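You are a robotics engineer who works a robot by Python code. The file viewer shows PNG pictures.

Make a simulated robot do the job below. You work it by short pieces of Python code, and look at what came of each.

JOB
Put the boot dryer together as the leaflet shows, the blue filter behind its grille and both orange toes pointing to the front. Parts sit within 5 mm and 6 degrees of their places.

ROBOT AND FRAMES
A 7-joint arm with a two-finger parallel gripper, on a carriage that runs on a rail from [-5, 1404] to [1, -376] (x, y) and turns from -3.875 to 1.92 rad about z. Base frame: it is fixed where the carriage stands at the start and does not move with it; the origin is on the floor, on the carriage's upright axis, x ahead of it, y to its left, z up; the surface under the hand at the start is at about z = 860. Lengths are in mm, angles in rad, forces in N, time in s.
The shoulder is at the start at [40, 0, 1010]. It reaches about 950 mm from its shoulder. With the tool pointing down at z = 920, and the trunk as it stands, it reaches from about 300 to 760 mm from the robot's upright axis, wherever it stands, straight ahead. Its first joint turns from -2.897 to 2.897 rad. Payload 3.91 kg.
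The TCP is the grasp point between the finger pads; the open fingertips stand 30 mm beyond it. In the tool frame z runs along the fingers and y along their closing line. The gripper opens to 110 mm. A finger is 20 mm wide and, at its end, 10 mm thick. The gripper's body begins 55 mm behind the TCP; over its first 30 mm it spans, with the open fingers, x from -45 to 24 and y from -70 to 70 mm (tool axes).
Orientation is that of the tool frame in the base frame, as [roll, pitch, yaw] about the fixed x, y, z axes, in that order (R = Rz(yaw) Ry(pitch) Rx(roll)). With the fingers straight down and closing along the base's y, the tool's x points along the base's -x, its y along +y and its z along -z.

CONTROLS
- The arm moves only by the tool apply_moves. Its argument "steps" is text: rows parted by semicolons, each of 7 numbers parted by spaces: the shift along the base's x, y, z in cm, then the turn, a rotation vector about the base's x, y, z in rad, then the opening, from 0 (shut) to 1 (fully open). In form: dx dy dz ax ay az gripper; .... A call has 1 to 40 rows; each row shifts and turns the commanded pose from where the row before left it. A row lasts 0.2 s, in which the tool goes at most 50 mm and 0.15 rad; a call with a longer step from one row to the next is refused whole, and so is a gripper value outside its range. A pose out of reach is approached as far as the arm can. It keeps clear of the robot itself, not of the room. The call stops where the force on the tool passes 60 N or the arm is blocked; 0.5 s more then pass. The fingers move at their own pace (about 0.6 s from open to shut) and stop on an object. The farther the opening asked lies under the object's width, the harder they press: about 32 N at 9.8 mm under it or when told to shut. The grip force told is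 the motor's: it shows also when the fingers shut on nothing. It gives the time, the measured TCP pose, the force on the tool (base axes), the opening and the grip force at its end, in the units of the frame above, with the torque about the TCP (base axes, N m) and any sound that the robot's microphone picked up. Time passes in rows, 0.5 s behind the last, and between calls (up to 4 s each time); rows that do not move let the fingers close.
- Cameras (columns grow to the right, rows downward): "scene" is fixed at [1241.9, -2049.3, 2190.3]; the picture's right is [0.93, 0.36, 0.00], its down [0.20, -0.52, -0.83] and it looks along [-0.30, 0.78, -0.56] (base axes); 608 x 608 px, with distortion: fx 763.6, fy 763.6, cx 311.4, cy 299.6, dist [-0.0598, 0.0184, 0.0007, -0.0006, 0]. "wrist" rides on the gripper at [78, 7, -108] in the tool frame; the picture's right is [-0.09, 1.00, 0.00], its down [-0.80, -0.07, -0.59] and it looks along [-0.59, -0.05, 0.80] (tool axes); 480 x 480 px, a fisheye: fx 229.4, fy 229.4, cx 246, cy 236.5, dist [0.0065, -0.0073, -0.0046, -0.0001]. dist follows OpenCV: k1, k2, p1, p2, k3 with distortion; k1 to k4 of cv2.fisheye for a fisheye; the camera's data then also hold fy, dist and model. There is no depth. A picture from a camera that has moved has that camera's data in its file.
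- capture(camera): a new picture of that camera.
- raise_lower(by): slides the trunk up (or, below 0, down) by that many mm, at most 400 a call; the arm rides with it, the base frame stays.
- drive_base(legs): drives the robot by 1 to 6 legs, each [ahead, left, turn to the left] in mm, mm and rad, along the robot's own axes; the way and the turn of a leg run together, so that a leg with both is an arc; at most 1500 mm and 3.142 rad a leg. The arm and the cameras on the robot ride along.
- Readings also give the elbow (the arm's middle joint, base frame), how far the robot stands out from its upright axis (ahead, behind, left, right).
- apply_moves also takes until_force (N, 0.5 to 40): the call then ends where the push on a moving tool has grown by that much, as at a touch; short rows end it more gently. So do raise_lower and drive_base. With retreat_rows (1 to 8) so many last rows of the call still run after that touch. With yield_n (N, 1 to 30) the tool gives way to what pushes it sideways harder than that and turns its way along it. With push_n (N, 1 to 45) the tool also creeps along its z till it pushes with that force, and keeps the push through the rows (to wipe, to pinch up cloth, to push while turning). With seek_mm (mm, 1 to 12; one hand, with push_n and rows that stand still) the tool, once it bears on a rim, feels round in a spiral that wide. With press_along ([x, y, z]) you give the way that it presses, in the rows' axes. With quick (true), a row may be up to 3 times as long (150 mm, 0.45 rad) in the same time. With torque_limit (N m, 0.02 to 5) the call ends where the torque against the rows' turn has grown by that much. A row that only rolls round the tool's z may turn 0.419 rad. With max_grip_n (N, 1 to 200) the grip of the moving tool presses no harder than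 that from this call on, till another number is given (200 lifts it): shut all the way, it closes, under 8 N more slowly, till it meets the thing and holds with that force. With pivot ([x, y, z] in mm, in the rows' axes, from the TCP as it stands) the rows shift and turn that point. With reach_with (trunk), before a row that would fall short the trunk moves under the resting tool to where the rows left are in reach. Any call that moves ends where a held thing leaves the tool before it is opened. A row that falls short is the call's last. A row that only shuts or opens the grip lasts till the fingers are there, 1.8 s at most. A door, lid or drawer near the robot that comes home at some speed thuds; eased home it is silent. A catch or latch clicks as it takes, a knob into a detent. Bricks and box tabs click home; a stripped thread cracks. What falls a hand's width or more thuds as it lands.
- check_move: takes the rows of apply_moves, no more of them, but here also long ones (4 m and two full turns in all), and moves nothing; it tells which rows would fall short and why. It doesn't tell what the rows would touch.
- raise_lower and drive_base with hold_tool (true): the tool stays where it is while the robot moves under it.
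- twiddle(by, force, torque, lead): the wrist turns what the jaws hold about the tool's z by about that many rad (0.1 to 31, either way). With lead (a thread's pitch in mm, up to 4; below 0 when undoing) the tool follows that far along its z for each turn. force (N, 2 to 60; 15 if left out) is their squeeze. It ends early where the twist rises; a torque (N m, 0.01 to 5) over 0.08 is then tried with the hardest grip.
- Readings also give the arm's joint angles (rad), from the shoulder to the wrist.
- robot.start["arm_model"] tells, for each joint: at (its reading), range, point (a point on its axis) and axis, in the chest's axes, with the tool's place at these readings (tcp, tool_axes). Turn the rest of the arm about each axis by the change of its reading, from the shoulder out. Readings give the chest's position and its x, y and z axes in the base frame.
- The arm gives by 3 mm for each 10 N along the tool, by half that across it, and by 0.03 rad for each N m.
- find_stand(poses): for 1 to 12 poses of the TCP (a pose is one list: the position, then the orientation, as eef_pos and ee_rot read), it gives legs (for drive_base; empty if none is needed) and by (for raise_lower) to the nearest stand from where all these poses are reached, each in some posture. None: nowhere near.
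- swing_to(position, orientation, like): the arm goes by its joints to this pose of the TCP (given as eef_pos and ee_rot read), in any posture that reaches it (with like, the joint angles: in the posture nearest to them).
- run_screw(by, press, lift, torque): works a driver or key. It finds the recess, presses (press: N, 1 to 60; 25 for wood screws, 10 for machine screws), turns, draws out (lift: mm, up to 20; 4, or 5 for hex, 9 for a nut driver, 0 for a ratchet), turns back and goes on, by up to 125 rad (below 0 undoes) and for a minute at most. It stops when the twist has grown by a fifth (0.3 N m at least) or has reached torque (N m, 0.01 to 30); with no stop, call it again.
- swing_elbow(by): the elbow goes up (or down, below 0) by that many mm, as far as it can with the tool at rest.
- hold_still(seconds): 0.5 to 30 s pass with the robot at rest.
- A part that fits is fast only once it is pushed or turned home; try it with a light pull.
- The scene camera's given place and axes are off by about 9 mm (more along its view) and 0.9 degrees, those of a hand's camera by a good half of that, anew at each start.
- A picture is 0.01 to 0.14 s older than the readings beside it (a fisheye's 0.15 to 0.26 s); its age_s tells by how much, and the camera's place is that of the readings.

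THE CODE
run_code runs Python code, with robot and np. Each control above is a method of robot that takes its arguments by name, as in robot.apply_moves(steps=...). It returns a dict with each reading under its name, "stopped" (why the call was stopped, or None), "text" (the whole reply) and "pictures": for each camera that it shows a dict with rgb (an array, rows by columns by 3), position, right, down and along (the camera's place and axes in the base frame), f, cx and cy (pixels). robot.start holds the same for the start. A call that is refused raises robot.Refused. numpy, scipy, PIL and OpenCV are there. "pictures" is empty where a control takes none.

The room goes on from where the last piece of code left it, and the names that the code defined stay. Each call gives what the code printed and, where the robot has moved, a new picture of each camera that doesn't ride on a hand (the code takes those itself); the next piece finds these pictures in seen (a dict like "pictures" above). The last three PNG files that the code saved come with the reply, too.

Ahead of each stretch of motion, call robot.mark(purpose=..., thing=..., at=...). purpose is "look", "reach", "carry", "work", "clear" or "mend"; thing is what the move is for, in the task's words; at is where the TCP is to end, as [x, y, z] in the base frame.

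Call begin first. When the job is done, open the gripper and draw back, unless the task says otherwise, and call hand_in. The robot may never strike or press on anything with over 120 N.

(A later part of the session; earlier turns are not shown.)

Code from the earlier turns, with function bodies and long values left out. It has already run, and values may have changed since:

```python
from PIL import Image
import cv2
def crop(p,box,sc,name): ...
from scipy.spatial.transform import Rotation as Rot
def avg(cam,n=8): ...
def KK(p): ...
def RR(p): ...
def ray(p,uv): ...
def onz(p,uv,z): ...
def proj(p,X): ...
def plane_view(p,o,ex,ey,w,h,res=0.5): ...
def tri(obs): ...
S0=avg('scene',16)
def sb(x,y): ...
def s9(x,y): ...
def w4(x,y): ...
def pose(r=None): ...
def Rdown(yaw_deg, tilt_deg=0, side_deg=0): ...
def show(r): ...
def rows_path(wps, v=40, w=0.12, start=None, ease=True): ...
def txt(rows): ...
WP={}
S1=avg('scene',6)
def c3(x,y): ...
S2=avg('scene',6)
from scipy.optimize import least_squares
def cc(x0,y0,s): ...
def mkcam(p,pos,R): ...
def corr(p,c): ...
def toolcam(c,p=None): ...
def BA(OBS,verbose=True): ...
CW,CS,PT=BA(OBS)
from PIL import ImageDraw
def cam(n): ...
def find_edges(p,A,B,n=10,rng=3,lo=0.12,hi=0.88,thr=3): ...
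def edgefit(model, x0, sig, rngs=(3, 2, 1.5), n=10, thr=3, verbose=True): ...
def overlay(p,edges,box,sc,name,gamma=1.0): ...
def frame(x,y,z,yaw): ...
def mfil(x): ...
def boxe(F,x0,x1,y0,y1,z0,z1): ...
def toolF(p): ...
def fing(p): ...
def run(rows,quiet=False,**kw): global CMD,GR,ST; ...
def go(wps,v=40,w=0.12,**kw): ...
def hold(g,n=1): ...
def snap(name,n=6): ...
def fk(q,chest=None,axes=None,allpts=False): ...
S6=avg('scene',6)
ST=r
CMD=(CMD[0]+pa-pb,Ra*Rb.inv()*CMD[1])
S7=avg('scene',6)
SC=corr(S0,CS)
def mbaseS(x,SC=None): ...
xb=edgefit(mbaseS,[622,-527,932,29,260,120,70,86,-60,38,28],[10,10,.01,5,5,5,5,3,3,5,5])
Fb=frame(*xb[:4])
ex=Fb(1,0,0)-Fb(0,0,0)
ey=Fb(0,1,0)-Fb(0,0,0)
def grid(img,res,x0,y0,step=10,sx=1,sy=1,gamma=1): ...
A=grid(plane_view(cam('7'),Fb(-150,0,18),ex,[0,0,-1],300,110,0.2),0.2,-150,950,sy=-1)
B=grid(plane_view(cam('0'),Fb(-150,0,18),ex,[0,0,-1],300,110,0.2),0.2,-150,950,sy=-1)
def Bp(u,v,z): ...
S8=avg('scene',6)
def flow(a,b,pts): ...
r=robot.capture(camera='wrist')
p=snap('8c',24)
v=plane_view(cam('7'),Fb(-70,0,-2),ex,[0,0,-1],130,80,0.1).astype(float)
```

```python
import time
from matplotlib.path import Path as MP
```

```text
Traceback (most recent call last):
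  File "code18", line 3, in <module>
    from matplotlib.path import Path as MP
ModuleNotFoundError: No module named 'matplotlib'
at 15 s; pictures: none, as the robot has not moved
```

```python
import time
def gmask(p,extra=None):
    m=np.zeros((480,480),np.uint8);T=toolcam(CW);h=p['gw']/2
    m[262:]=0
    cv2.fillPoly(m,[np.int32([[60,320],[78,277],[240,278],[405,258],[430,310],[430,480],[40,480]])],1)
    for s in (-1,1):
        P=[[x,s*y,z] for x in (-12,12) for y,z in ((h-2,32),(h+16,32),(h+22,0),(h+22,-55),(h-2,-55))]
        cv2.fillConvexPoly(m,cv2.convexHull(np.int32(proj(T,P))),1)
    if extra is not None: cv2.fillConvexPoly(m,cv2.convexHull(np.int32(proj(T,extra))),1)
    yy,xx=np.mgrid[:480,:480];m[np.hypot(xx-246,yy-236.5)>246]=1
    return m
class G:
    def __init__(s): s.par={};s.prior={};s.sig={};s.items=[];s.E=None;s.views={}
    def add(s,n,v,sig): s.par[n]=np.array(v,float);s.prior[n]=np.array(v,float);s.sig[n]=np.ones(len(v))*sig
    def cam(s,v,P):
        if v[0]=='S': return corr(s.views[v],P['cs'])
        p=WP[v];q=corr(corr(p,P['cw']),P['v'+v]);q['f']=p['f']*(1+P['lens'][0]);q['cx']=p['cx']+P['lens'][1];q['cy']=p['cy']+P['lens'][2]
        if p.get('pre'):
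            R=Rot.from_rotvec([0,0,P['drv'][3]]);o=np.array([600,-300,0]);q=mkcam(q,o+R.apply(q['position']-o)+P['drv'][:3],R*Rot.from_matrix(RR(q)))
        return q
    def extract(s,rng,only=None):
        for it in s.items:
            if only and it['v'] not in only: continue
            c=s.cam(it['v'],s.par);E=it['f'](s.par);o=[]
            for k,(A,B) in enumerate(E):
                L=np.linalg.norm(np.diff(proj(c,[A,B]),axis=0));n=int(np.clip(L/4,3,14))
                for t,u,nr in find_edges(c,A,B,n,rng,thr=it.get('thr',2.5)):
                    m=c.get('mask') if not it.get('nomask') else None
                    if m is None or not m[int(u[1]),int(u[0])]: o.append((k,t,*u,*nr))
            it['d']=np.array(o).reshape(-1,6)
    def ires(s,it,P,C):
        d=it['d']
        if not len(d): return np.zeros(0)
        E=np.array(it['f'](P));k=d[:,0].astype(int);X=E[k,0]+(E[k,1]-E[k,0])*d[:,1:2]
        return ((proj(C[it['v']],X)-d[:,2:4])*d[:,4:6]).sum(1)
    def solve(s,free=None,items=None,nfev=8):
        free=free or list(s.par);items=items or s.items;ix=np.cumsum([0]+[len(s.par[n]) for n in free])
        sig=np.concatenate([s.sig[n] for n in free]);pr=np.concatenate([s.prior[n] for n in free]);vs={it['v'] for it in items}
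        def un(y):
            x=pr+y*sig;P=dict(s.par);P.update({n:x[ix[i]:ix[i+1]] for i,n in enumerate(free)});return P
        def res(y):
            P=un(y);C={v:s.cam(v,P) for v in vs}
            r=np.concatenate([s.ires(it,P,C) for it in items])/0.5
            return np.r_[np.sign(r)*np.sqrt(1.5**2*np.log1p((r/1.5)**2)),y]
        y=(np.concatenate([s.par[n] for n in free])-pr)/sig
        o=least_squares(res,y,max_nfev=nfev,diff_step=None);s.par=un(o.x)
        sd=np.sqrt(np.diag(np.linalg.inv(o.jac.T@o.jac)))*sig;s.sd={n:sd[ix[i]:ix[i+1]] for i,n in enumerate(free)}
        return o.cost,len(o.fun)
    def rep(s,names=None):
        for n in names or s.sd: print(n,s.par[n].round(3),'+-',s.sd[n].round(3))
    def draw(s,v,box,sc,name,gamma=1): overlay(s.cam(v,s.par),[e for it in s.items if it['v']==v for e in it['f'](s.par)],box,sc,name,gamma)
def frame(x,y,z,yaw):
    c,s_=np.cos(np.radians(yaw)),np.sin(np.radians(yaw));return lambda a,b,h:np.array([x+c*a-s_*b,y+s_*a+c*b,z+h])
g=G();g.views={'S0':S0}
g.add('cw',np.zeros(6),[5,5,5,.009,.009,.009]);g.par['cw']=CW.copy()
g.add('cs',np.zeros(6),[12,12,15,.016,.016,.016]);g.par['cs']=CS.copy()
g.add('lens',[0,0,0],[.004,.7,.7]);g.add('drv',[0,0,0,0],[2,2,1,.003])
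fbox=[[x,y,z] for x in (-58,-11) for y in (-37,37) for z in (4,38)]+[[5,0,38]]
for v in ['0','1','2','3','4','6','7','8c']:
    WP[v]['pre']=v<'7';WP[v]['mask']=gmask(WP[v],fbox if v>'4' else None);g.add('v'+v,np.zeros(6),[.6,.6,.6,.0015,.0015,.0015])
g.add('mat',[572.5,-185.7,866,-2.9,364,452],[9,9,9,2,9,9])
g.add('t1',[607.5,-369,905,-2.9],[9,9,9,2]);g.add('t2',[688.5,-372,905,-2.9],[9,9,9,2]);g.add('tdim',[44,220],5)
g.add('base',[621.5,-526.6,933,29.2,261,121,71,85.4,-60.5,36.7,25],[9,9,9,2,5,5,5,3,3,3,3])
g.add('fil',[718.1,-1.5,896,7.8,69,43.5,28.6,14.4,14.5],[5,5,5,2,3,3,3,2,2])
g.add('hol',[438,-67,894.6,-3,80.3,50.3,38.3],[5,5,5,2,2,2,2]);g.add('pock',[26],3)
def e_mat(sel):
    def f(P):
        m=P['mat'];E=boxe(frame(*m[:4]),-m[4]/2,m[4]/2,-m[5]/2,m[5]/2,0,0);return [E[i] for i in sel]   # 0:-y 1:+x 2:+y 3:-x
    return f
def e_tube(n,sel):
    def f(P):
        w,L=P['tdim'];E=boxe(frame(*P[n]),-w/2,w/2,0,L,0,0);return [E[i] for i in sel]
    return f
def e_hol(P):
    h=P['hol'];F=frame(*h[:4]);return boxe(F,-h[5]/2,h[5]/2,-h[6]/2,h[6]/2,0,0)+boxe(F,h[4]-h[5]/2,h[4]+h[5]/2,-h[6]/2,h[6]/2,0,0)
def e_base(sel):
    def f(P):
        x=P['base'];F=frame(*x[:4]);w,d,h=x[4]/2,x[5],x[6];sx,sy,sw,sd=x[7],x[8],x[9]/2,x[10]/2
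        E=boxe(F,-w,w,-d,0,0,0) #0 back 1 right 2 front 3 left
        E+=[(F(-w,-d,-h),F(-w,-d,0)),(F(w,-d,-h),F(w,-d,0)),(F(-w,0,-h),F(-w,0,0)),(F(w,0,-h),F(w,0,0))] #4..7
        E+=boxe(F,-sx-sw,-sx+sw,sy-sd,sy+sd,0,0)+boxe(F,sx-sw,sx+sw,sy-sd,sy+sd,0,0) #8..15
        E+=[(F(-30,0,-P['pock'][0]),F(30,0,-P['pock'][0]))] #16
        return [E[i] for i in sel]
    return f
def e_fil(sel):
    def f(P):
        x=P['fil'];F=frame(*x[:4]);w,d,h,tw,tl=x[4]/2,x[5],x[6],x[7]/2,x[8]
        E=boxe(F,-w,w,-d,0,0,0)+boxe(F,-tw,tw,0,tl,0,0)+[(F(-tw,tl,-h),F(tw,tl,-h)),(F(-8,-d,-h),F(8,-d,-h)),(F(-w,0,-h),F(-w,-d,-h))]
        return [E[i] for i in sel]
    return f
def it(v,f,**k): g.items.append(dict(v=v,f=f,**k))
it('S0',e_mat([3]));it('S0',e_tube('t1',[1,3]));it('S0',e_tube('t2',[1,3]));it('S0',e_base([0,1,2,3,4,5]+list(range(8,16))));it('S0',e_fil([1,3,6]));it('S0',e_hol)
it('0',e_mat([0,3]));it('0',e_tube('t1',[1,2,3]));it('0',e_tube('t2',[2,3]));it('0',e_base([0,2,3,6,7,16]));it('0',e_hol)
it('1',e_mat([0,1,2,3]));it('1',e_tube('t1',[1,2,3]));it('1',e_tube('t2',[1,2,3]));it('1',e_hol);it('1',e_fil([0,1,3,6,10]))
it('2',e_mat([1,3]));it('2',e_hol);it('2',e_fil([0,1,3,5,6,7,8]))
it('3',e_mat([1,3]));it('3',e_hol);it('3',e_fil([0,5,6,7,8]))
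it('4',e_mat([1]));it('4',e_fil([5,6,7,8]))
it('6',e_mat([1,3]));it('6',e_hol);it('6',e_tube('t1',[1,2,3]))
it('7',e_mat([0,1]));it('7',e_tube('t1',[0,1,3]));it('7',e_tube('t2',[0,1,3]));it('7',e_base([2,3,6,16]))
it('8c',e_mat([0,1]));it('8c',e_tube('t1',[0,1,3]));it('8c',e_tube('t2',[0,1,3]));it('8c',e_base([2,6,16]))
t=time.time()
for rng in (2.5,1.5):
    g.extract(rng);print(g.solve(),time.time()-t)
g.rep()
g.draw('8c',(0,0,480,320),3,'a.png',.7);g.draw('1',(0,0,480,320),3,'b.png',.7)
```

```text
(np.float64(365.6359584234691), 980) 3.8100852966308594
(np.float64(190.61080633571822), 985) 8.043411016464233
cw [ 4.161 -0.461  7.036 -0.004  0.011  0.005] +- [1.314 1.706 2.234 0.002 0.003 0.002]
cs [-3.02  -1.906  6.733 -0.001  0.012  0.003] +- [5.896 7.124 6.955 0.003 0.003 0.003]
lens [ 0.    -0.016 -0.416] +- [0.002 0.605 0.517]
drv [0.747 0.151 0.613 0.006] +- [1.028 0.975 0.664 0.002]
v0 [ 0.213  0.133  0.672  0.001 -0.001  0.004] +- [0.573 0.544 0.539 0.001 0.001 0.001]
v1 [-1.293  0.534 -1.     0.     0.001 -0.007] +- [0.468 0.465 0.4   0.001 0.001 0.001]
v2 [ 0.212 -0.406  0.391 -0.     0.001 -0.003] +- [0.399 0.408 0.428 0.001 0.001 0.001]
v3 [ 0.754  1.03   0.432 -0.001  0.002  0.001] +- [0.372 0.381 0.437 0.001 0.001 0.001]
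v4 [-0.461  0.164  0.038 -0.    -0.     0.   ] +- [0.378 0.39  0.577 0.001 0.001 0.001]
v6 [ 0.775 -1.241 -0.635  0.    -0.001  0.004] +- [0.488 0.456 0.495 0.001 0.001 0.001]
v7 [-0.191 -0.418  0.006  0.     0.    -0.002] +- [0.466 0.461 0.469 0.001 0.001 0.001]
v8c [ 0.05   0.196  0.199 -0.    -0.001  0.003] +- [0.471 0.469 0.481 0.001 0.001 0.001]
mat [ 574.529 -185.934  867.229   -2.911  362.29   452.341] +- [1.544 1.494 2.456 0.163 0.958 1.186]
t1 [ 611.881 -368.542  908.452   -3.475] +- [1.279 1.172 2.429 0.197]
t2 [ 690.621 -372.525  908.008   -3.06 ] +- [1.19  1.106 2.452 0.188]
tdim [ 43.969 220.453] +- [0.19 0.7 ]
base [ 624.449 -524.415  935.93    29.5    261.607  120.805   70.999   85.288  -60.262   36.69    24.291] +- [1.194 1.206 2.452 0.235 1.1   0.912 5.    0.501 0.864 0.774 1.155]
fil [718.525  -1.581 897.831   8.618  68.14   42.713  27.495  13.87   14.115] +- [1.845 2.214 2.457 0.32  0.329 1.594 0.379 0.17  1.596]
hol [440.511 -68.692 894.992  -2.627  79.985  50.27   37.976] +- [1.932 1.844 2.431 0.224 0.288 0.234 0.214]
pock [25.825] +- [0.441]
at 15 s; pictures: a.png, b.png
```

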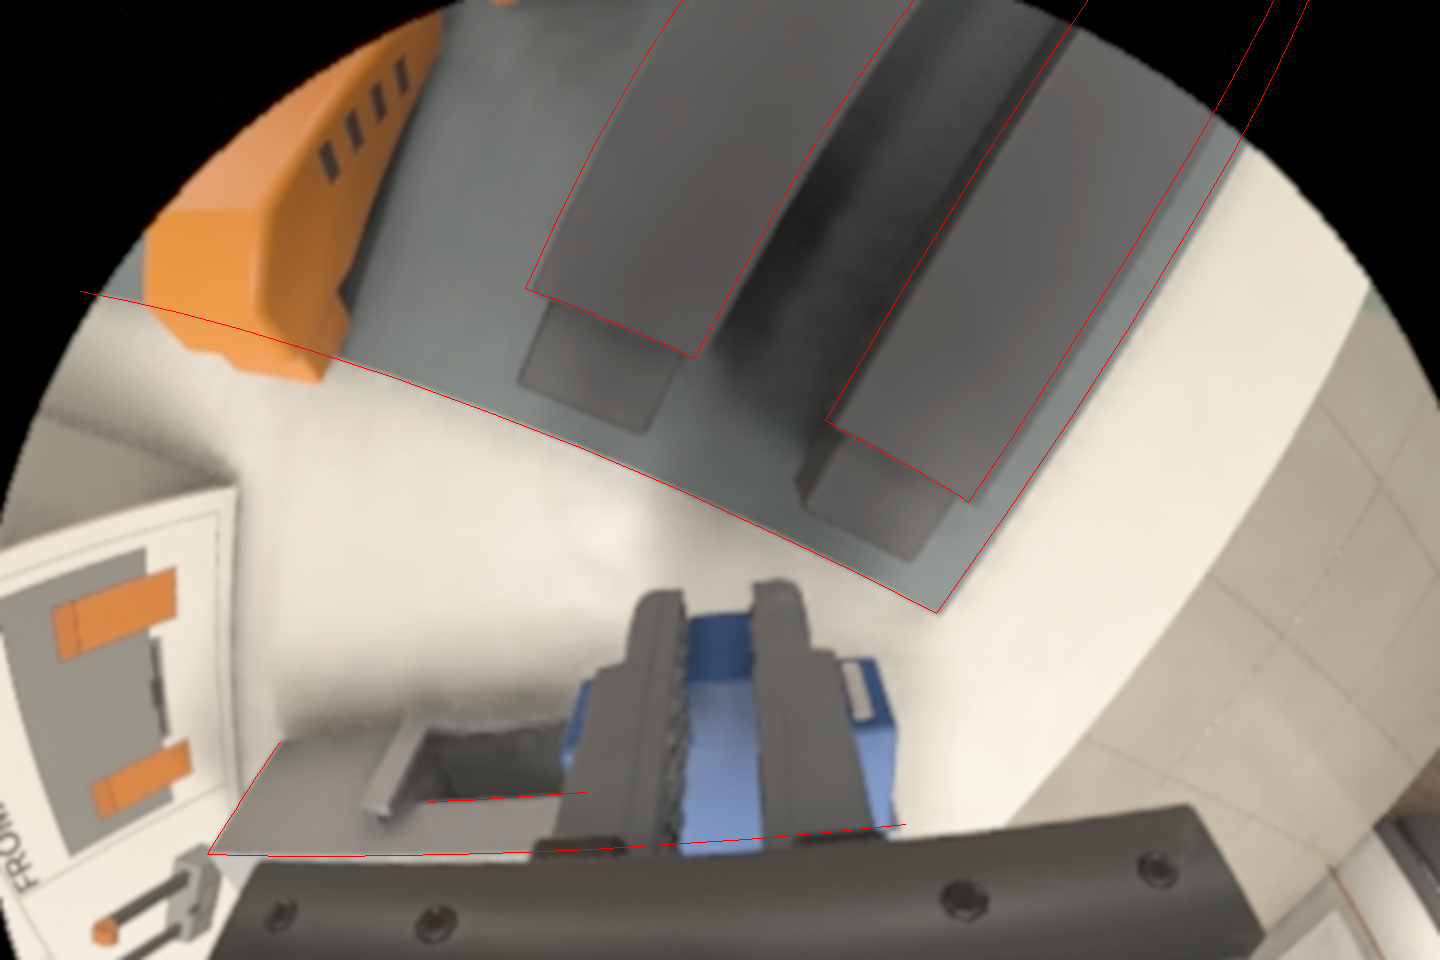

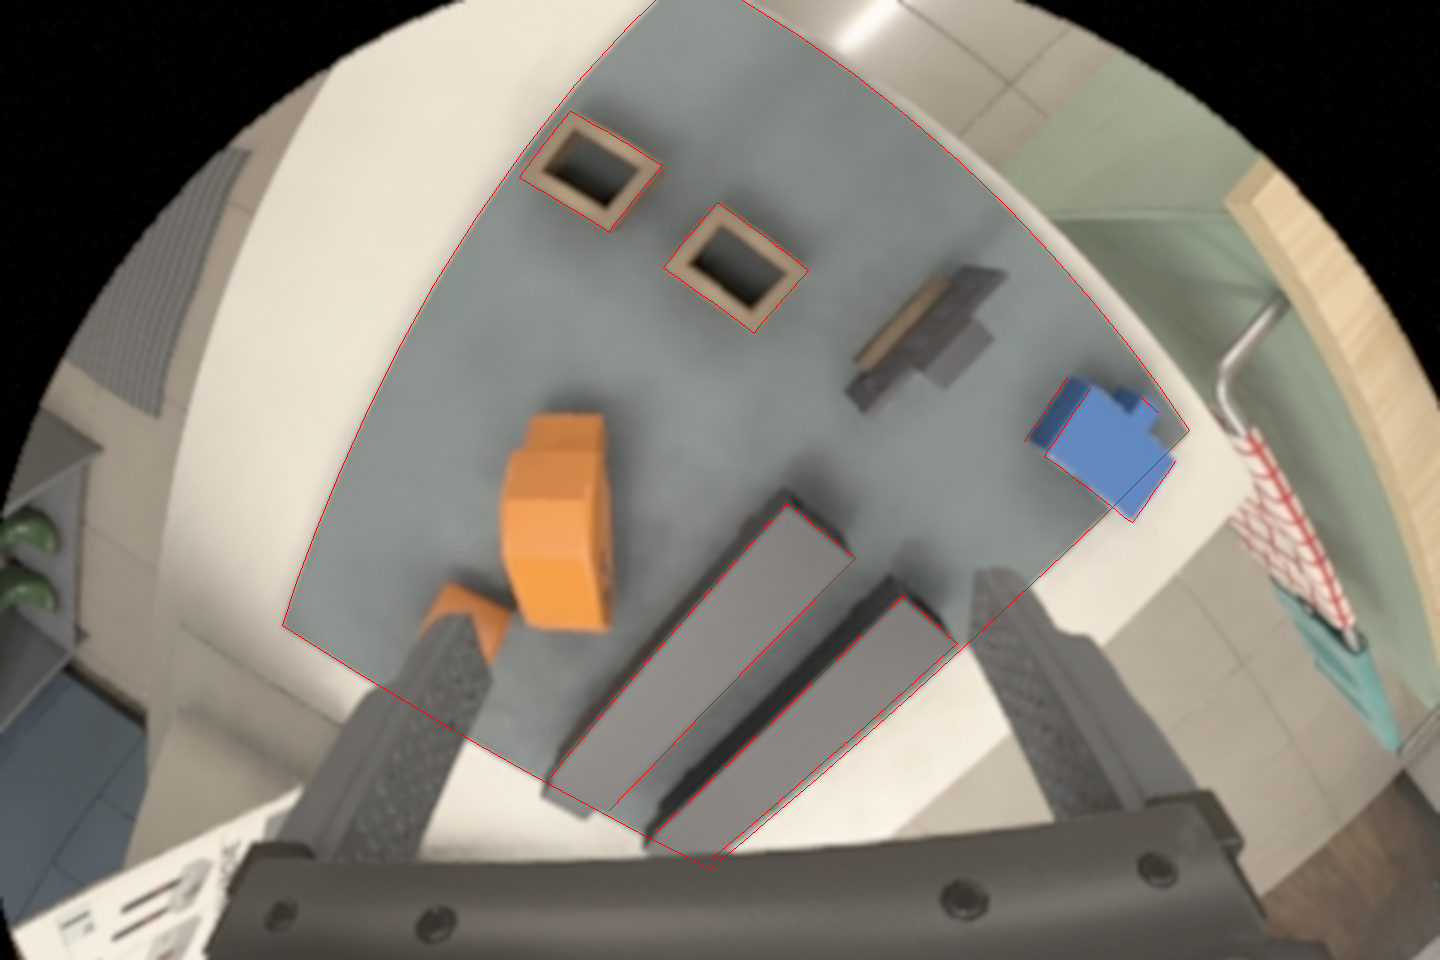

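```python
for v in '126': g.sig['v'+v]=np.array([1.2,1.2,1.2,.003,.003,.004])
g.par['t1'][:]=[608.5,-369,906,-2.9];g.par['t2'][:]=[689.5,-372,906,-2.9]
for i in g.items:
    if i['v'] in('7','8c'): i['thr']=1.2
g.extract(4);g.solve(['t1','t2','tdim'])
for rng in (3,2,1.5):
    g.extract(rng);print(g.solve())
g.rep()
g.draw('8c',(0,0,480,320),3,'a.png',.7);g.draw('7',(0,0,480,320),3,'b.png',.7);g.draw('S0',(235,245,405,405),8,'c.png',.7)
```

```text
(np.float64(329.1489279690664), 1050)
(np.float64(217.23392012090184), 1034)
(np.float64(167.9769133323433), 1024)
cw [ 2.787 -0.408  7.507 -0.005  0.013  0.004] +- [1.397 1.735 2.247 0.002 0.003 0.003]
cs [1.252 3.105 6.045 0.001 0.01  0.005] +- [6.034 7.181 7.071 0.003 0.003 0.003]
lens [-0.001  0.049 -0.179] +- [0.002 0.604 0.513]
drv [ 0.235 -0.012  1.065  0.003] +- [1.1   1.052 0.667 0.002]
v0 [ 0.086  0.056  0.166  0.001 -0.     0.002] +- [0.584 0.561 0.556 0.001 0.001 0.001]
v1 [-1.125  1.19  -1.98   0.002  0.004 -0.012] +- [0.756 0.75  0.515 0.002 0.002 0.002]
v2 [ 0.094 -1.024  0.447 -0.     0.001 -0.008] +- [0.554 0.64  0.616 0.002 0.002 0.002]
v3 [ 0.669  0.683  0.306 -0.001  0.001 -0.   ] +- [0.415 0.421 0.485 0.001 0.001 0.001]
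v4 [-0.632 -0.13  -0.069  0.    -0.     0.   ] +- [0.42  0.427 0.578 0.001 0.001 0.001]
v6 [ 0.969 -1.333 -1.046 -0.    -0.003  0.006] +- [0.743 0.805 0.812 0.002 0.002 0.002]
v7 [ 0.33  -0.036  0.024  0.     0.     0.   ] +- [0.46  0.453 0.455 0.001 0.001 0.001]
v8c [-0.397 -0.289  0.325 -0.001 -0.001  0.   ] +- [0.467 0.456 0.458 0.001 0.001 0.001]
mat [ 573.83  -185.996  868.023   -2.76   362.765  453.258] +- [1.636 1.595 2.457 0.171 1.01  1.234]
t1 [ 611.914 -369.271  909.004   -3.375] +- [1.329 1.244 2.431 0.195]
t2 [ 690.527 -373.026  908.777   -2.993] +- [1.249 1.172 2.449 0.197]
tdim [ 43.997 220.998] +- [0.181 0.728]
base [ 624.133 -525.329  935.643   29.31   261.473  121.169   71.045   85.244  -60.524   36.654   24.391] +- [1.231 1.246 2.454 0.243 1.116 0.922 4.999 0.504 0.866 0.774 1.156]
fil [717.498  -1.484 898.741   8.766  67.936  42.372  27.447  13.765  14.034] +- [1.977 2.287 2.459 0.326 0.338 1.594 0.38  0.171 1.597]
hol [439.173 -68.729 895.217  -2.762  80.183  50.413  38.394] +- [2.04  1.962 2.434 0.212 0.299 0.238 0.195]
pock [26.137] +- [0.429]
at 15 s; pictures: a.png, b.png, c.png
```

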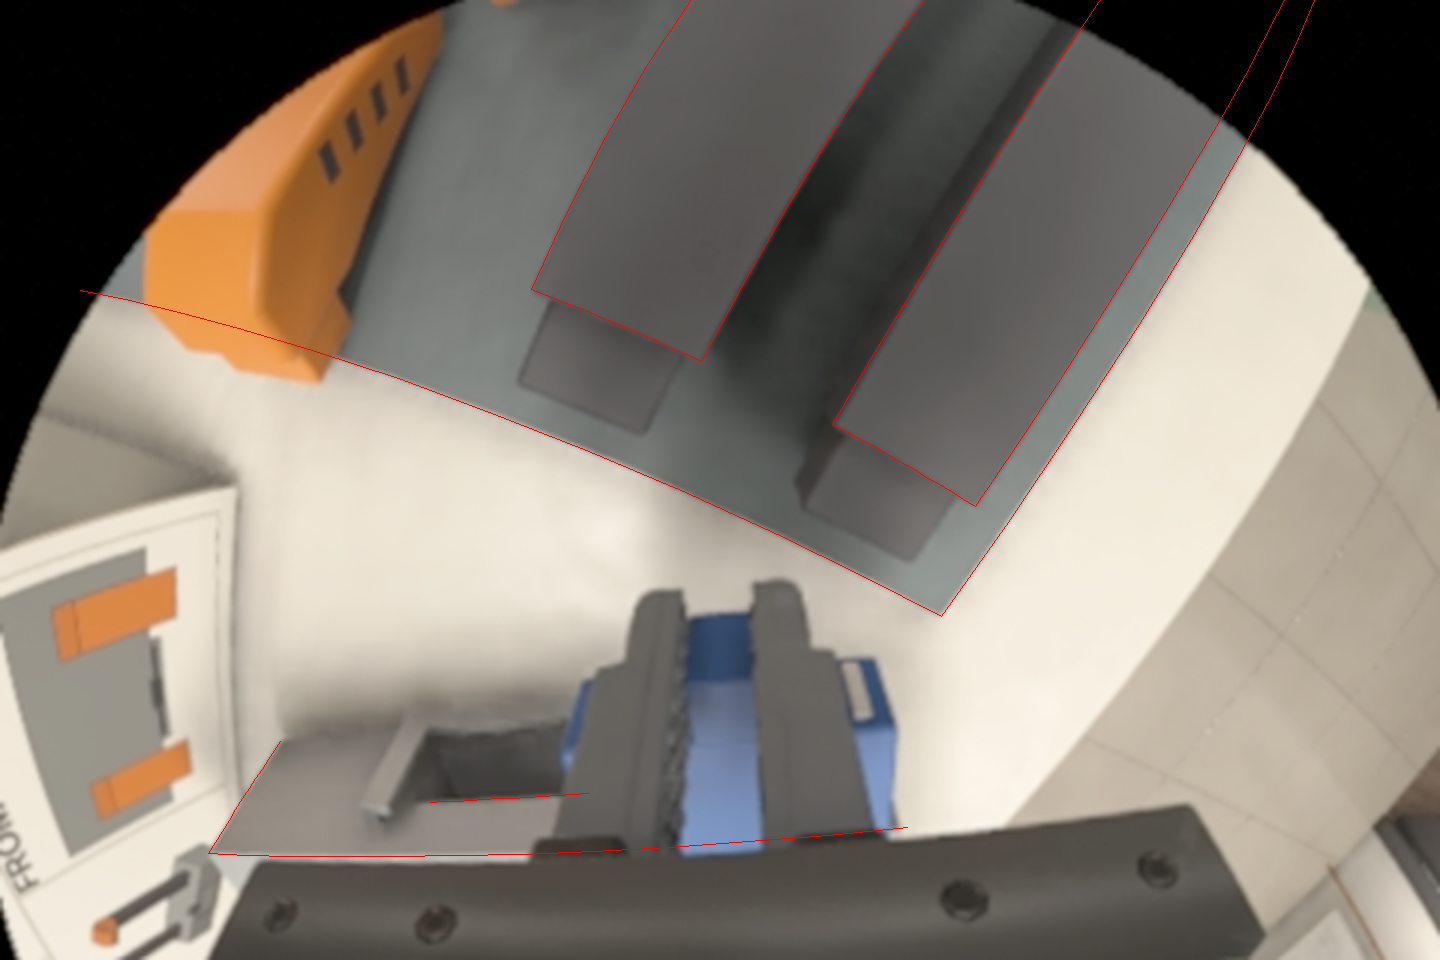

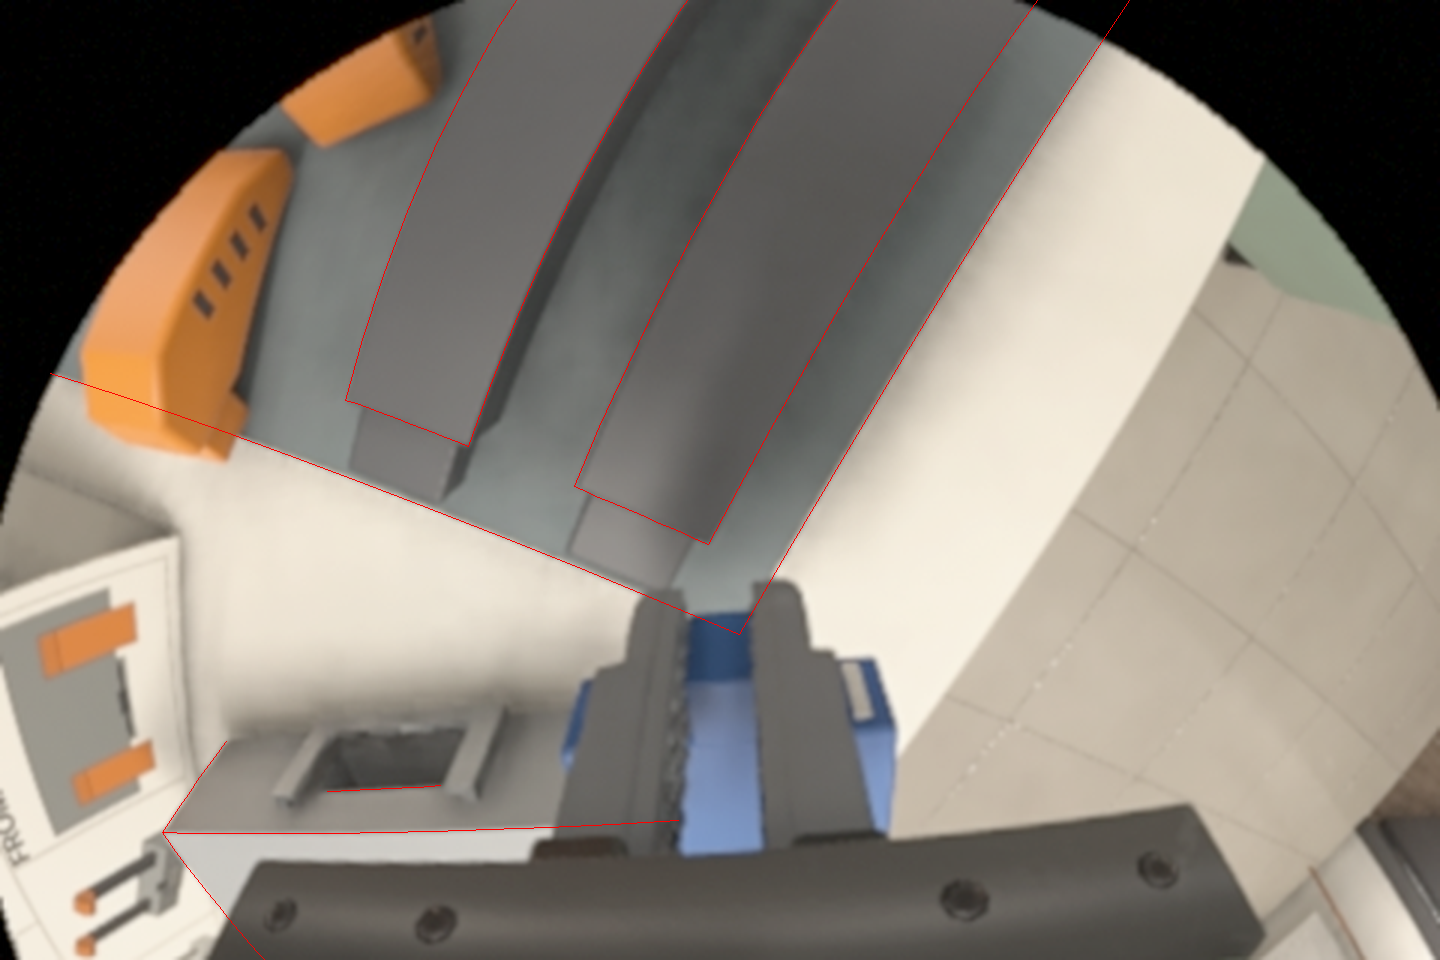

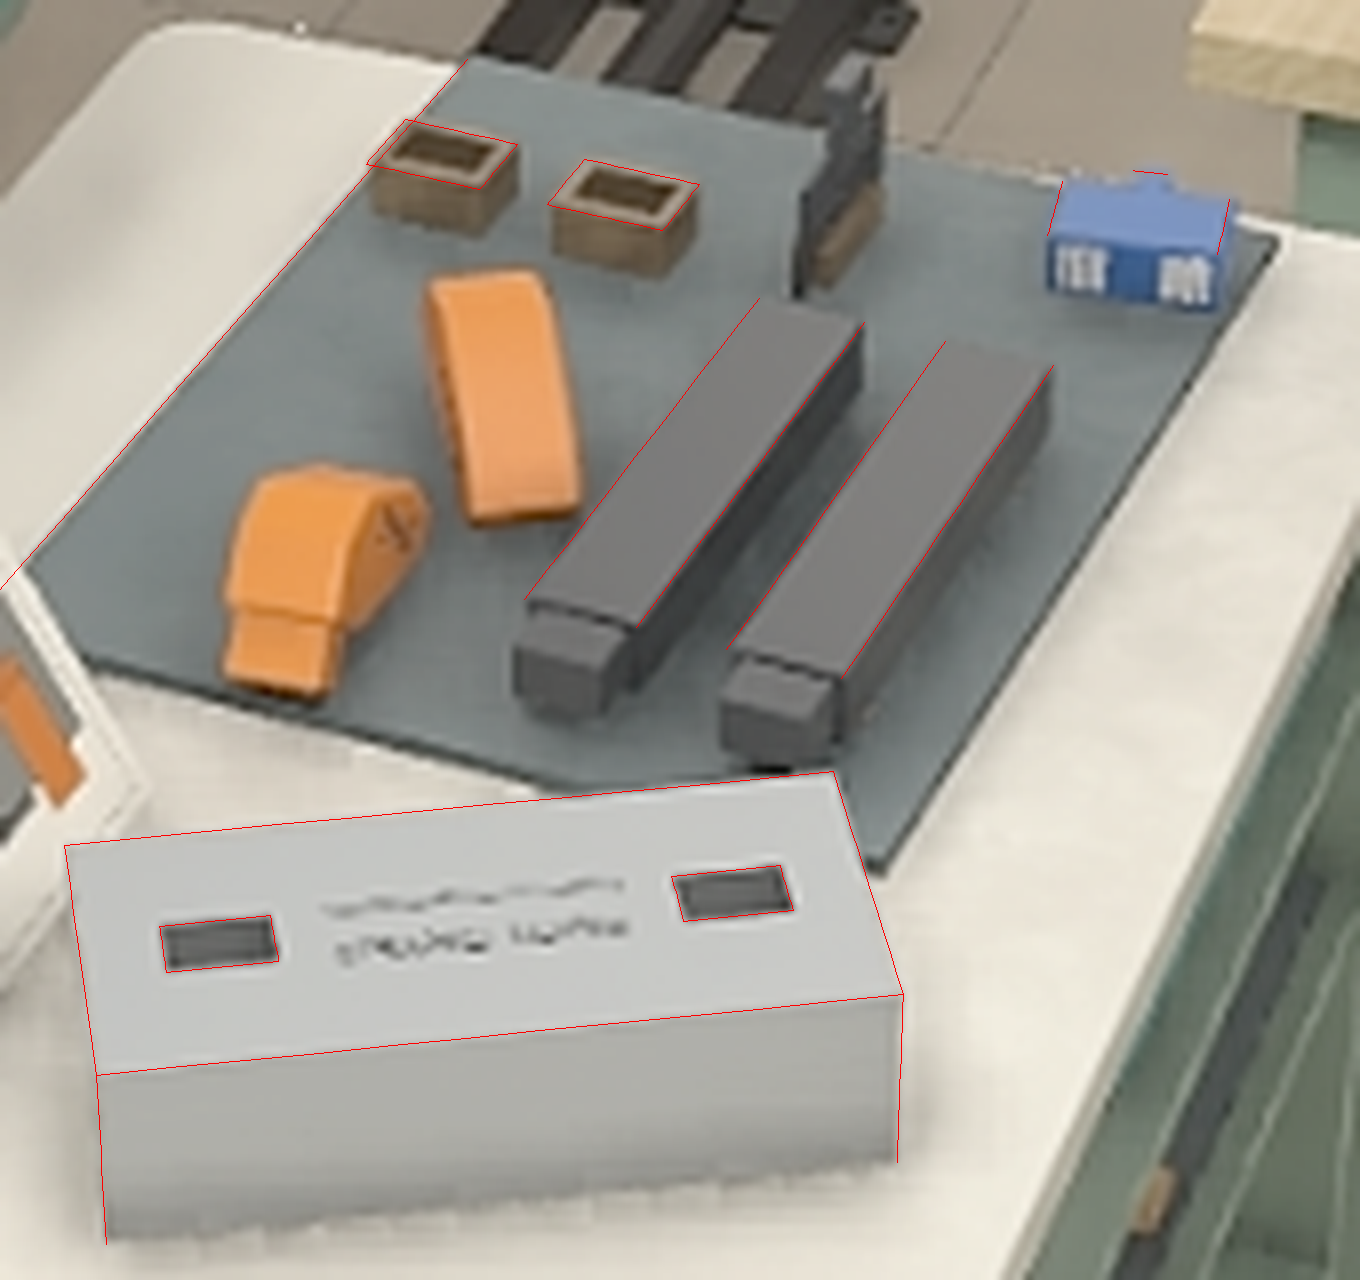

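```python
oldcam=G.cam
def newcam(s,v,P):
    if v[0]=='T':
        p=WP[v[1:]];q=toolcam(P['cw'],p);q['f']=p['f']*(1+P['lens'][0]);q['cx']=p['cx']+P['lens'][1];q['cy']=p['cy']+P['lens'][2];q['mask']=None;return q
    return oldcam(s,v,P)
G.cam=newcam
print([ (k,p['R'].inv().apply(p['position']-p['tcp']).round(1)) for k,p in WP.items()])
ks=['0','1','2','3','4','5','6','7','8']
CP0=np.mean([WP[k]['R'].inv().apply(WP[k]['position']-WP[k]['tcp']) for k in ks],0)
CR0=Rot.concatenate([WP[k]['R'].inv()*Rot.from_matrix(RR(WP[k])) for k in ks]).mean();print(CP0)
g.add('fin',[10,30,0.7],[.7,.5,1])
def e_fin(v):
    def f(P):
        a,z,o=P['fin'];h=WP[v]['gw']/2+o;E=[]
        for s in (-1,1):
            E+=[(np.array([-a,s*h,z]),np.array([-a,s*h,-22])),(np.array([a,s*h,z]),np.array([a,s*(h+6),z]))]
            if v!='4': E+=[(np.array([a,s*h,z]),np.array([-a,s*h,z]))]
        return E
    return f
it('T0',e_fin('0'));it('T4',e_fin('4'));it('T1',e_fin('1'))
g.views.update(S6=S6,S7=S7,S8=avg('scene',10),S1=S1,S2=S2)
g.add('fh',[-13.4,0,5,0,0],[3,.3,4,.5,.5])
def e_fh(v,sel):
    def f(P):
        x=P['fil'];w,d,h,tw,tl=x[4]/2,x[5],x[6],x[7]/2,x[8];o=P['fh'];Rl=Rot.from_euler('yz',np.radians(o[3:5]))
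        L=lambda a,b,c:o[:3]+Rl.apply([b,a,-c])
        F=L if v is None else (lambda a,b,c:WP[v]['tcp']+WP[v]['R'].apply(L(a,b,c)))
        E=boxe(F,-w,w,-d,0,0,0)+[(F(-w,-d,0),F(-w,-d,-h)),(F(w,-d,0),F(w,-d,-h)),(F(-8,-d,0),F(8,-d,0)),(F(-8,-d,-h),F(8,-d,-h))] # 0..7
        E+=[(F(-tw,tl,0),F(tw,tl,0)),(F(-tw,tl,-h),F(tw,tl,-h)),(F(w,0,0),F(w,0,-h)),(F(-w,0,0),F(-w,0,-h)),(F(w,0,0),F(w,-30,0)),(F(w,0,-h),F(w-4,0,-h))] #8..13
        return [E[i] for i in sel]
    return f
it('S8',e_fh('8',[1,3,4,5,6,7]));it('S7',e_fh('7',[1,3,4,5,6,7]));it('T7',e_fh(None,[8,9,10,11,12,13]));it('T8c',e_fh(None,[8,9,10,11,12,13]))
for n in ('fil','hol','mat','base','t1','t2'): g.sig[n][:3]=30
g.extract(3,only=['T0','T1','T4','S7','S8','T7','T8c']);print(g.solve())
for rng in (2.5,1.5):
    g.extract(rng);print(g.solve())
g.rep()
g.draw('T1',(100,170,400,300),4.5,'a.png',.7);g.draw('T8c',(170,170,320,300),7,'b.png',.7);g.draw('S8',(235,290,365,405),10,'c.png',.7)
```

```text
[('0', array([  78.1,    5.6, -109.2])), ('1', array([  77.2,    5.6, -107.9])), ('2', array([  77.3,    6.1, -108.7])), ('3', array([  77. ,    5.9, -109.1])), ('4', array([  76. ,    6.6, -108.7])), ('5', array([  77. ,    5.2, -108. ])), ('6', array([  77.4,    6.5, -108.5])), ('7', array([  78.3,    6.6, -109. ])), ('8', array([  77.6,    7.4, -108.7])), ('8b', array([  77.6,    7.4, -108.7])), ('8c', array([  77.6,    7.4, -108.7]))]
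[  77.327    6.161 -108.65 ]
(np.float64(251.37102707637834), 1259)
(np.float64(309.15853327488446), 1294)
(np.float64(223.56537641007188), 1270)
cw [ 2.731 -2.105 10.251 -0.004  0.012  0.004] +- [0.204 0.385 0.613 0.002 0.003 0.001]
cs [-3.059  0.504  7.28  -0.001  0.012  0.004] +- [4.578 5.498 5.971 0.002 0.002 0.002]
lens [-0.001  0.058 -0.248] +- [0.002 0.59  0.494]
drv [ 0.358 -0.052  1.249  0.003] +- [0.703 0.857 0.658 0.002]
v0 [ 0.289 -0.033 -0.     0.001  0.     0.002] +- [0.555 0.524 0.539 0.001 0.001 0.001]
v1 [-0.972  1.049 -2.006  0.002  0.004 -0.012] +- [0.735 0.686 0.509 0.002 0.002 0.001]
v2 [-0.044 -0.901  0.411 -0.     0.002 -0.008] +- [0.533 0.624 0.593 0.002 0.002 0.002]
v3 [ 0.768  0.747  0.329 -0.001  0.001 -0.   ] +- [0.402 0.41  0.472 0.001 0.001 0.001]
v4 [-0.55  -0.052  0.068 -0.    -0.    -0.   ] +- [0.406 0.416 0.572 0.001 0.001 0.001]
v6 [ 0.859 -1.158 -0.995 -0.001 -0.002  0.007] +- [0.721 0.79  0.805 0.002 0.002 0.002]
v7 [ 0.116 -0.015 -0.192  0.     0.    -0.   ] +- [0.411 0.447 0.437 0.001 0.001 0.001]
v8c [-0.723 -0.296  0.155 -0.001 -0.001  0.   ] +- [0.412 0.448 0.426 0.001 0.001 0.001]
mat [ 573.605 -186.09   865.381   -2.839  362.392  453.09 ] +- [0.601 0.759 0.941 0.107 0.686 0.916]
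t1 [ 611.464 -369.431  906.429   -3.446] +- [0.454 0.507 0.823 0.141]
t2 [ 690.134 -373.241  906.284   -3.024] +- [0.426 0.505 0.864 0.132]
tdim [ 43.932 221.09 ] +- [0.154 0.643]
base [ 623.439 -525.018  933.279   29.329  261.593  120.83    71.011   85.268  -60.257   36.683   24.381] +- [0.525 0.696 0.843 0.187 0.923 0.871 5.    0.467 0.843 0.767 1.148]
fil [717.62   -2.234 895.796   8.676  68.368  41.947  27.038  13.757  14.561] +- [0.802 0.915 0.956 0.297 0.251 0.323 0.287 0.159 0.234]
hol [439.26  -68.696 892.542  -2.817  80.176  50.397  38.366] +- [0.833 0.967 0.883 0.168 0.272 0.224 0.181]
pock [26.179] +- [0.423]
fin [ 9.576 29.884  0.258] +- [0.082 0.493 0.105]
fh [-13.374   0.003   5.969  -0.214   0.103] +- [0.375 0.116 0.726 0.337 0.31 ]
at 15 s; pictures: a.png, b.png, c.png
```

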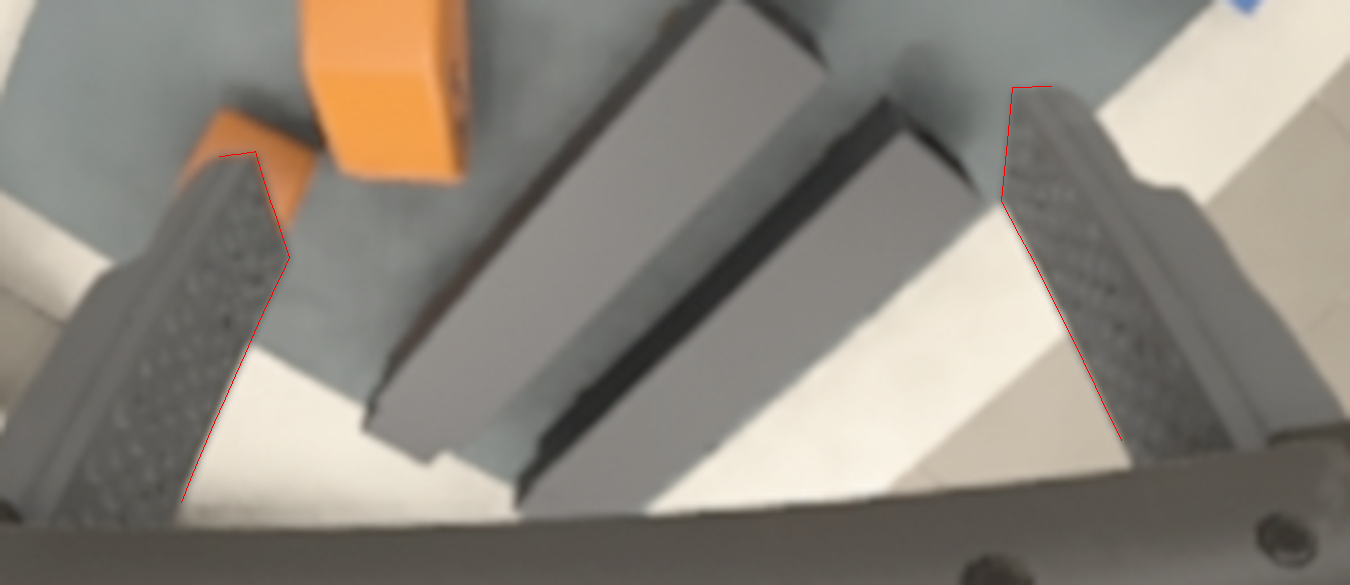

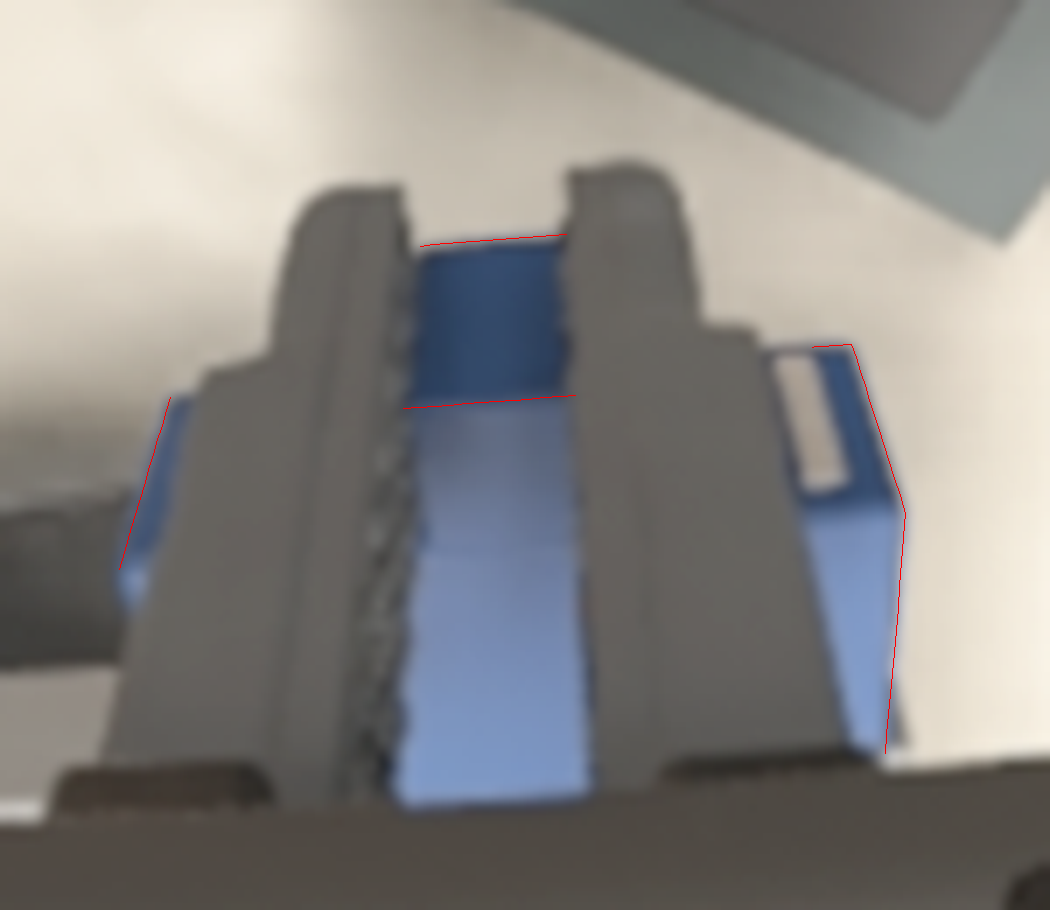

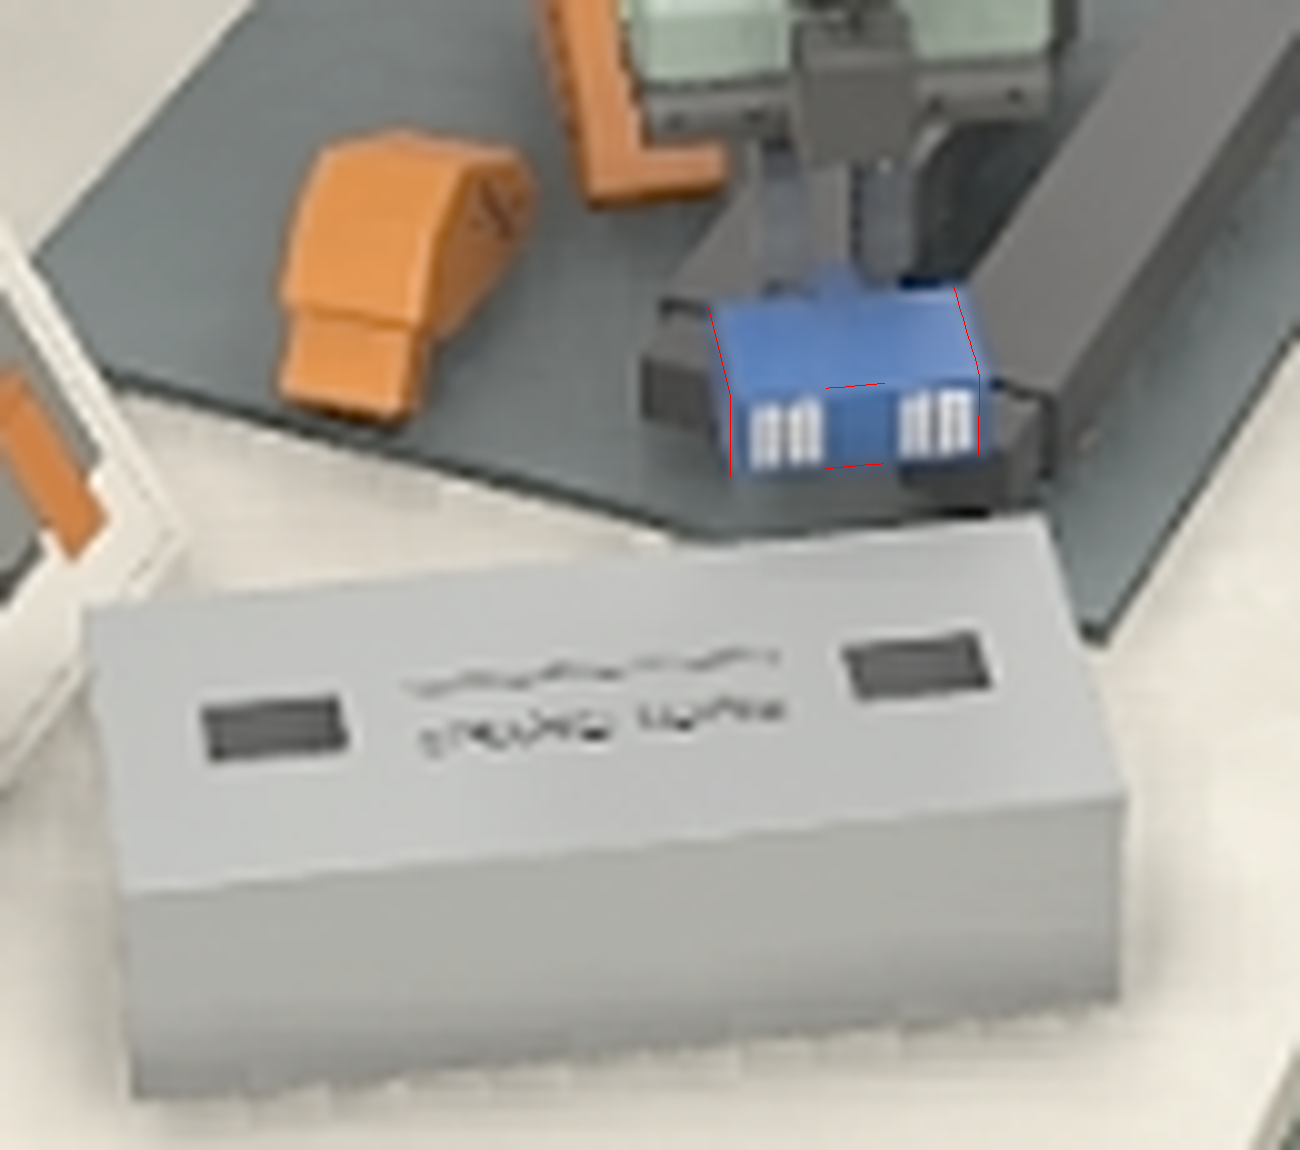

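```python
CW=g.par['cw'].copy();CS=g.par['cs'].copy()
def setbase(x):
    global Fb,ex,ey,BY
    Fb=frame(*x[:4]);ex=Fb(1,0,0)-Fb(0,0,0);ey=Fb(0,1,0)-Fb(0,0,0);BY=x[3]
setbase(g.par['base'])
def inB(P): d=np.array(P)-Fb(0,0,0);return np.array([d@ex,d@ey,P[2]]).round(1)
def fB(r=None):
    r=r or ST;f=np.array(r.get('mean force',r['ft_force']));t=np.array(r['ft_torque']);return np.array([f@ex,f@ey,f[2]]).round(1),np.array([t@ex,t@ey,t[2]]).round(2)
def stat(): print('inB',inB(pose()[0]),'cmd',inB(CMD[0]),'F',fB(),'rpy',np.degrees(ST['ee_rot']).round(2))
OFF=np.array([0.3,2.0,-1.3])
r=go([(Bp(25,76,945)+OFF,Rdown(BY+90),0),(Bp(0,69,913)+OFF,Rdown(BY+90.2),0)],v=22)
stat()
```

```text
{'stopped': None, 'time_s': 16.6, 'eef_pos': [589.2, -464.4, 915.2], 'ee_rot': [3.139, -0.001, 2.084], 'ft_force': [-1.2, -0.3, 0.4], 'ft_torque': [0.01, 0.02, -0.02], 'gripper_width': 12.6, 'finger_force': 32.4, 'joint angles': [0.232, 0.599, 0.087, 1.607, -0.058, 0.937, 0.918], 'elbow': [280.2, -415.5, 1298.1]}
["joints allow a turn about the tool's z of: [2.793, -4.538]", 'trunk travel left (down, up): [-455.0, 135.0]', 'robot x, y, heading: [1.1, -360.0, -0.016]', 'chest position: [0.8, -360.8, 1009.7]']
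meas-cmd [-0.7 -1.5  3.5] [ 0.12 -0.1  -0.13]
inB [ -0.2  69.6 915.2] cmd [  1.2  70.6 911.7] F (array([-1.2,  0.3,  0.4]), array([ 0.02,  0.01, -0.02])) rpy [179.85  -0.06 119.4 ]
at 17 s; pictures: scene
```

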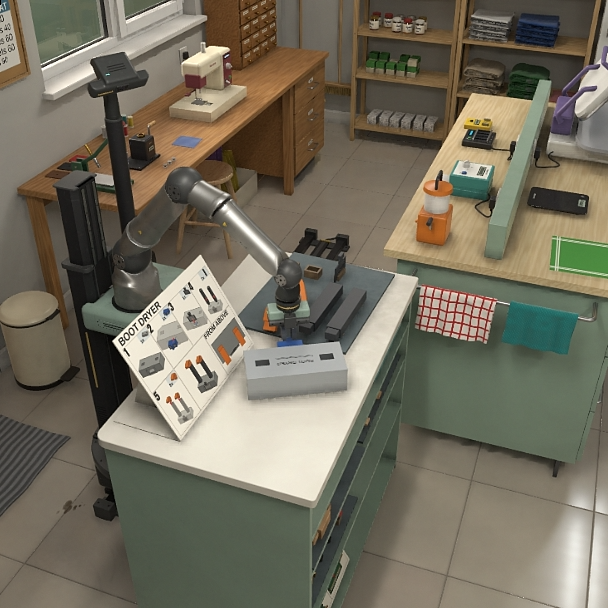

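```python
p=snap('9');c=cam('9')
BE=lambda:boxe(Fb,-130.5,130.5,-120.5,0,-71,0)+boxe(Fb,-35.5,35.5,0,0,-56,-26)
overlay(c,BE()+e_mat([0,1])(g.par)+e_tube('t1',[0,1,3])(g.par),(0,0,480,320),3,'a.png',.8)
S9=avg('scene',6);overlay(corr(S9,CS),fing(p)+BE(),(235,290,365,405),10,'b.png',.7)
```

```text
at 17 s; pictures: a.png, b.png
```

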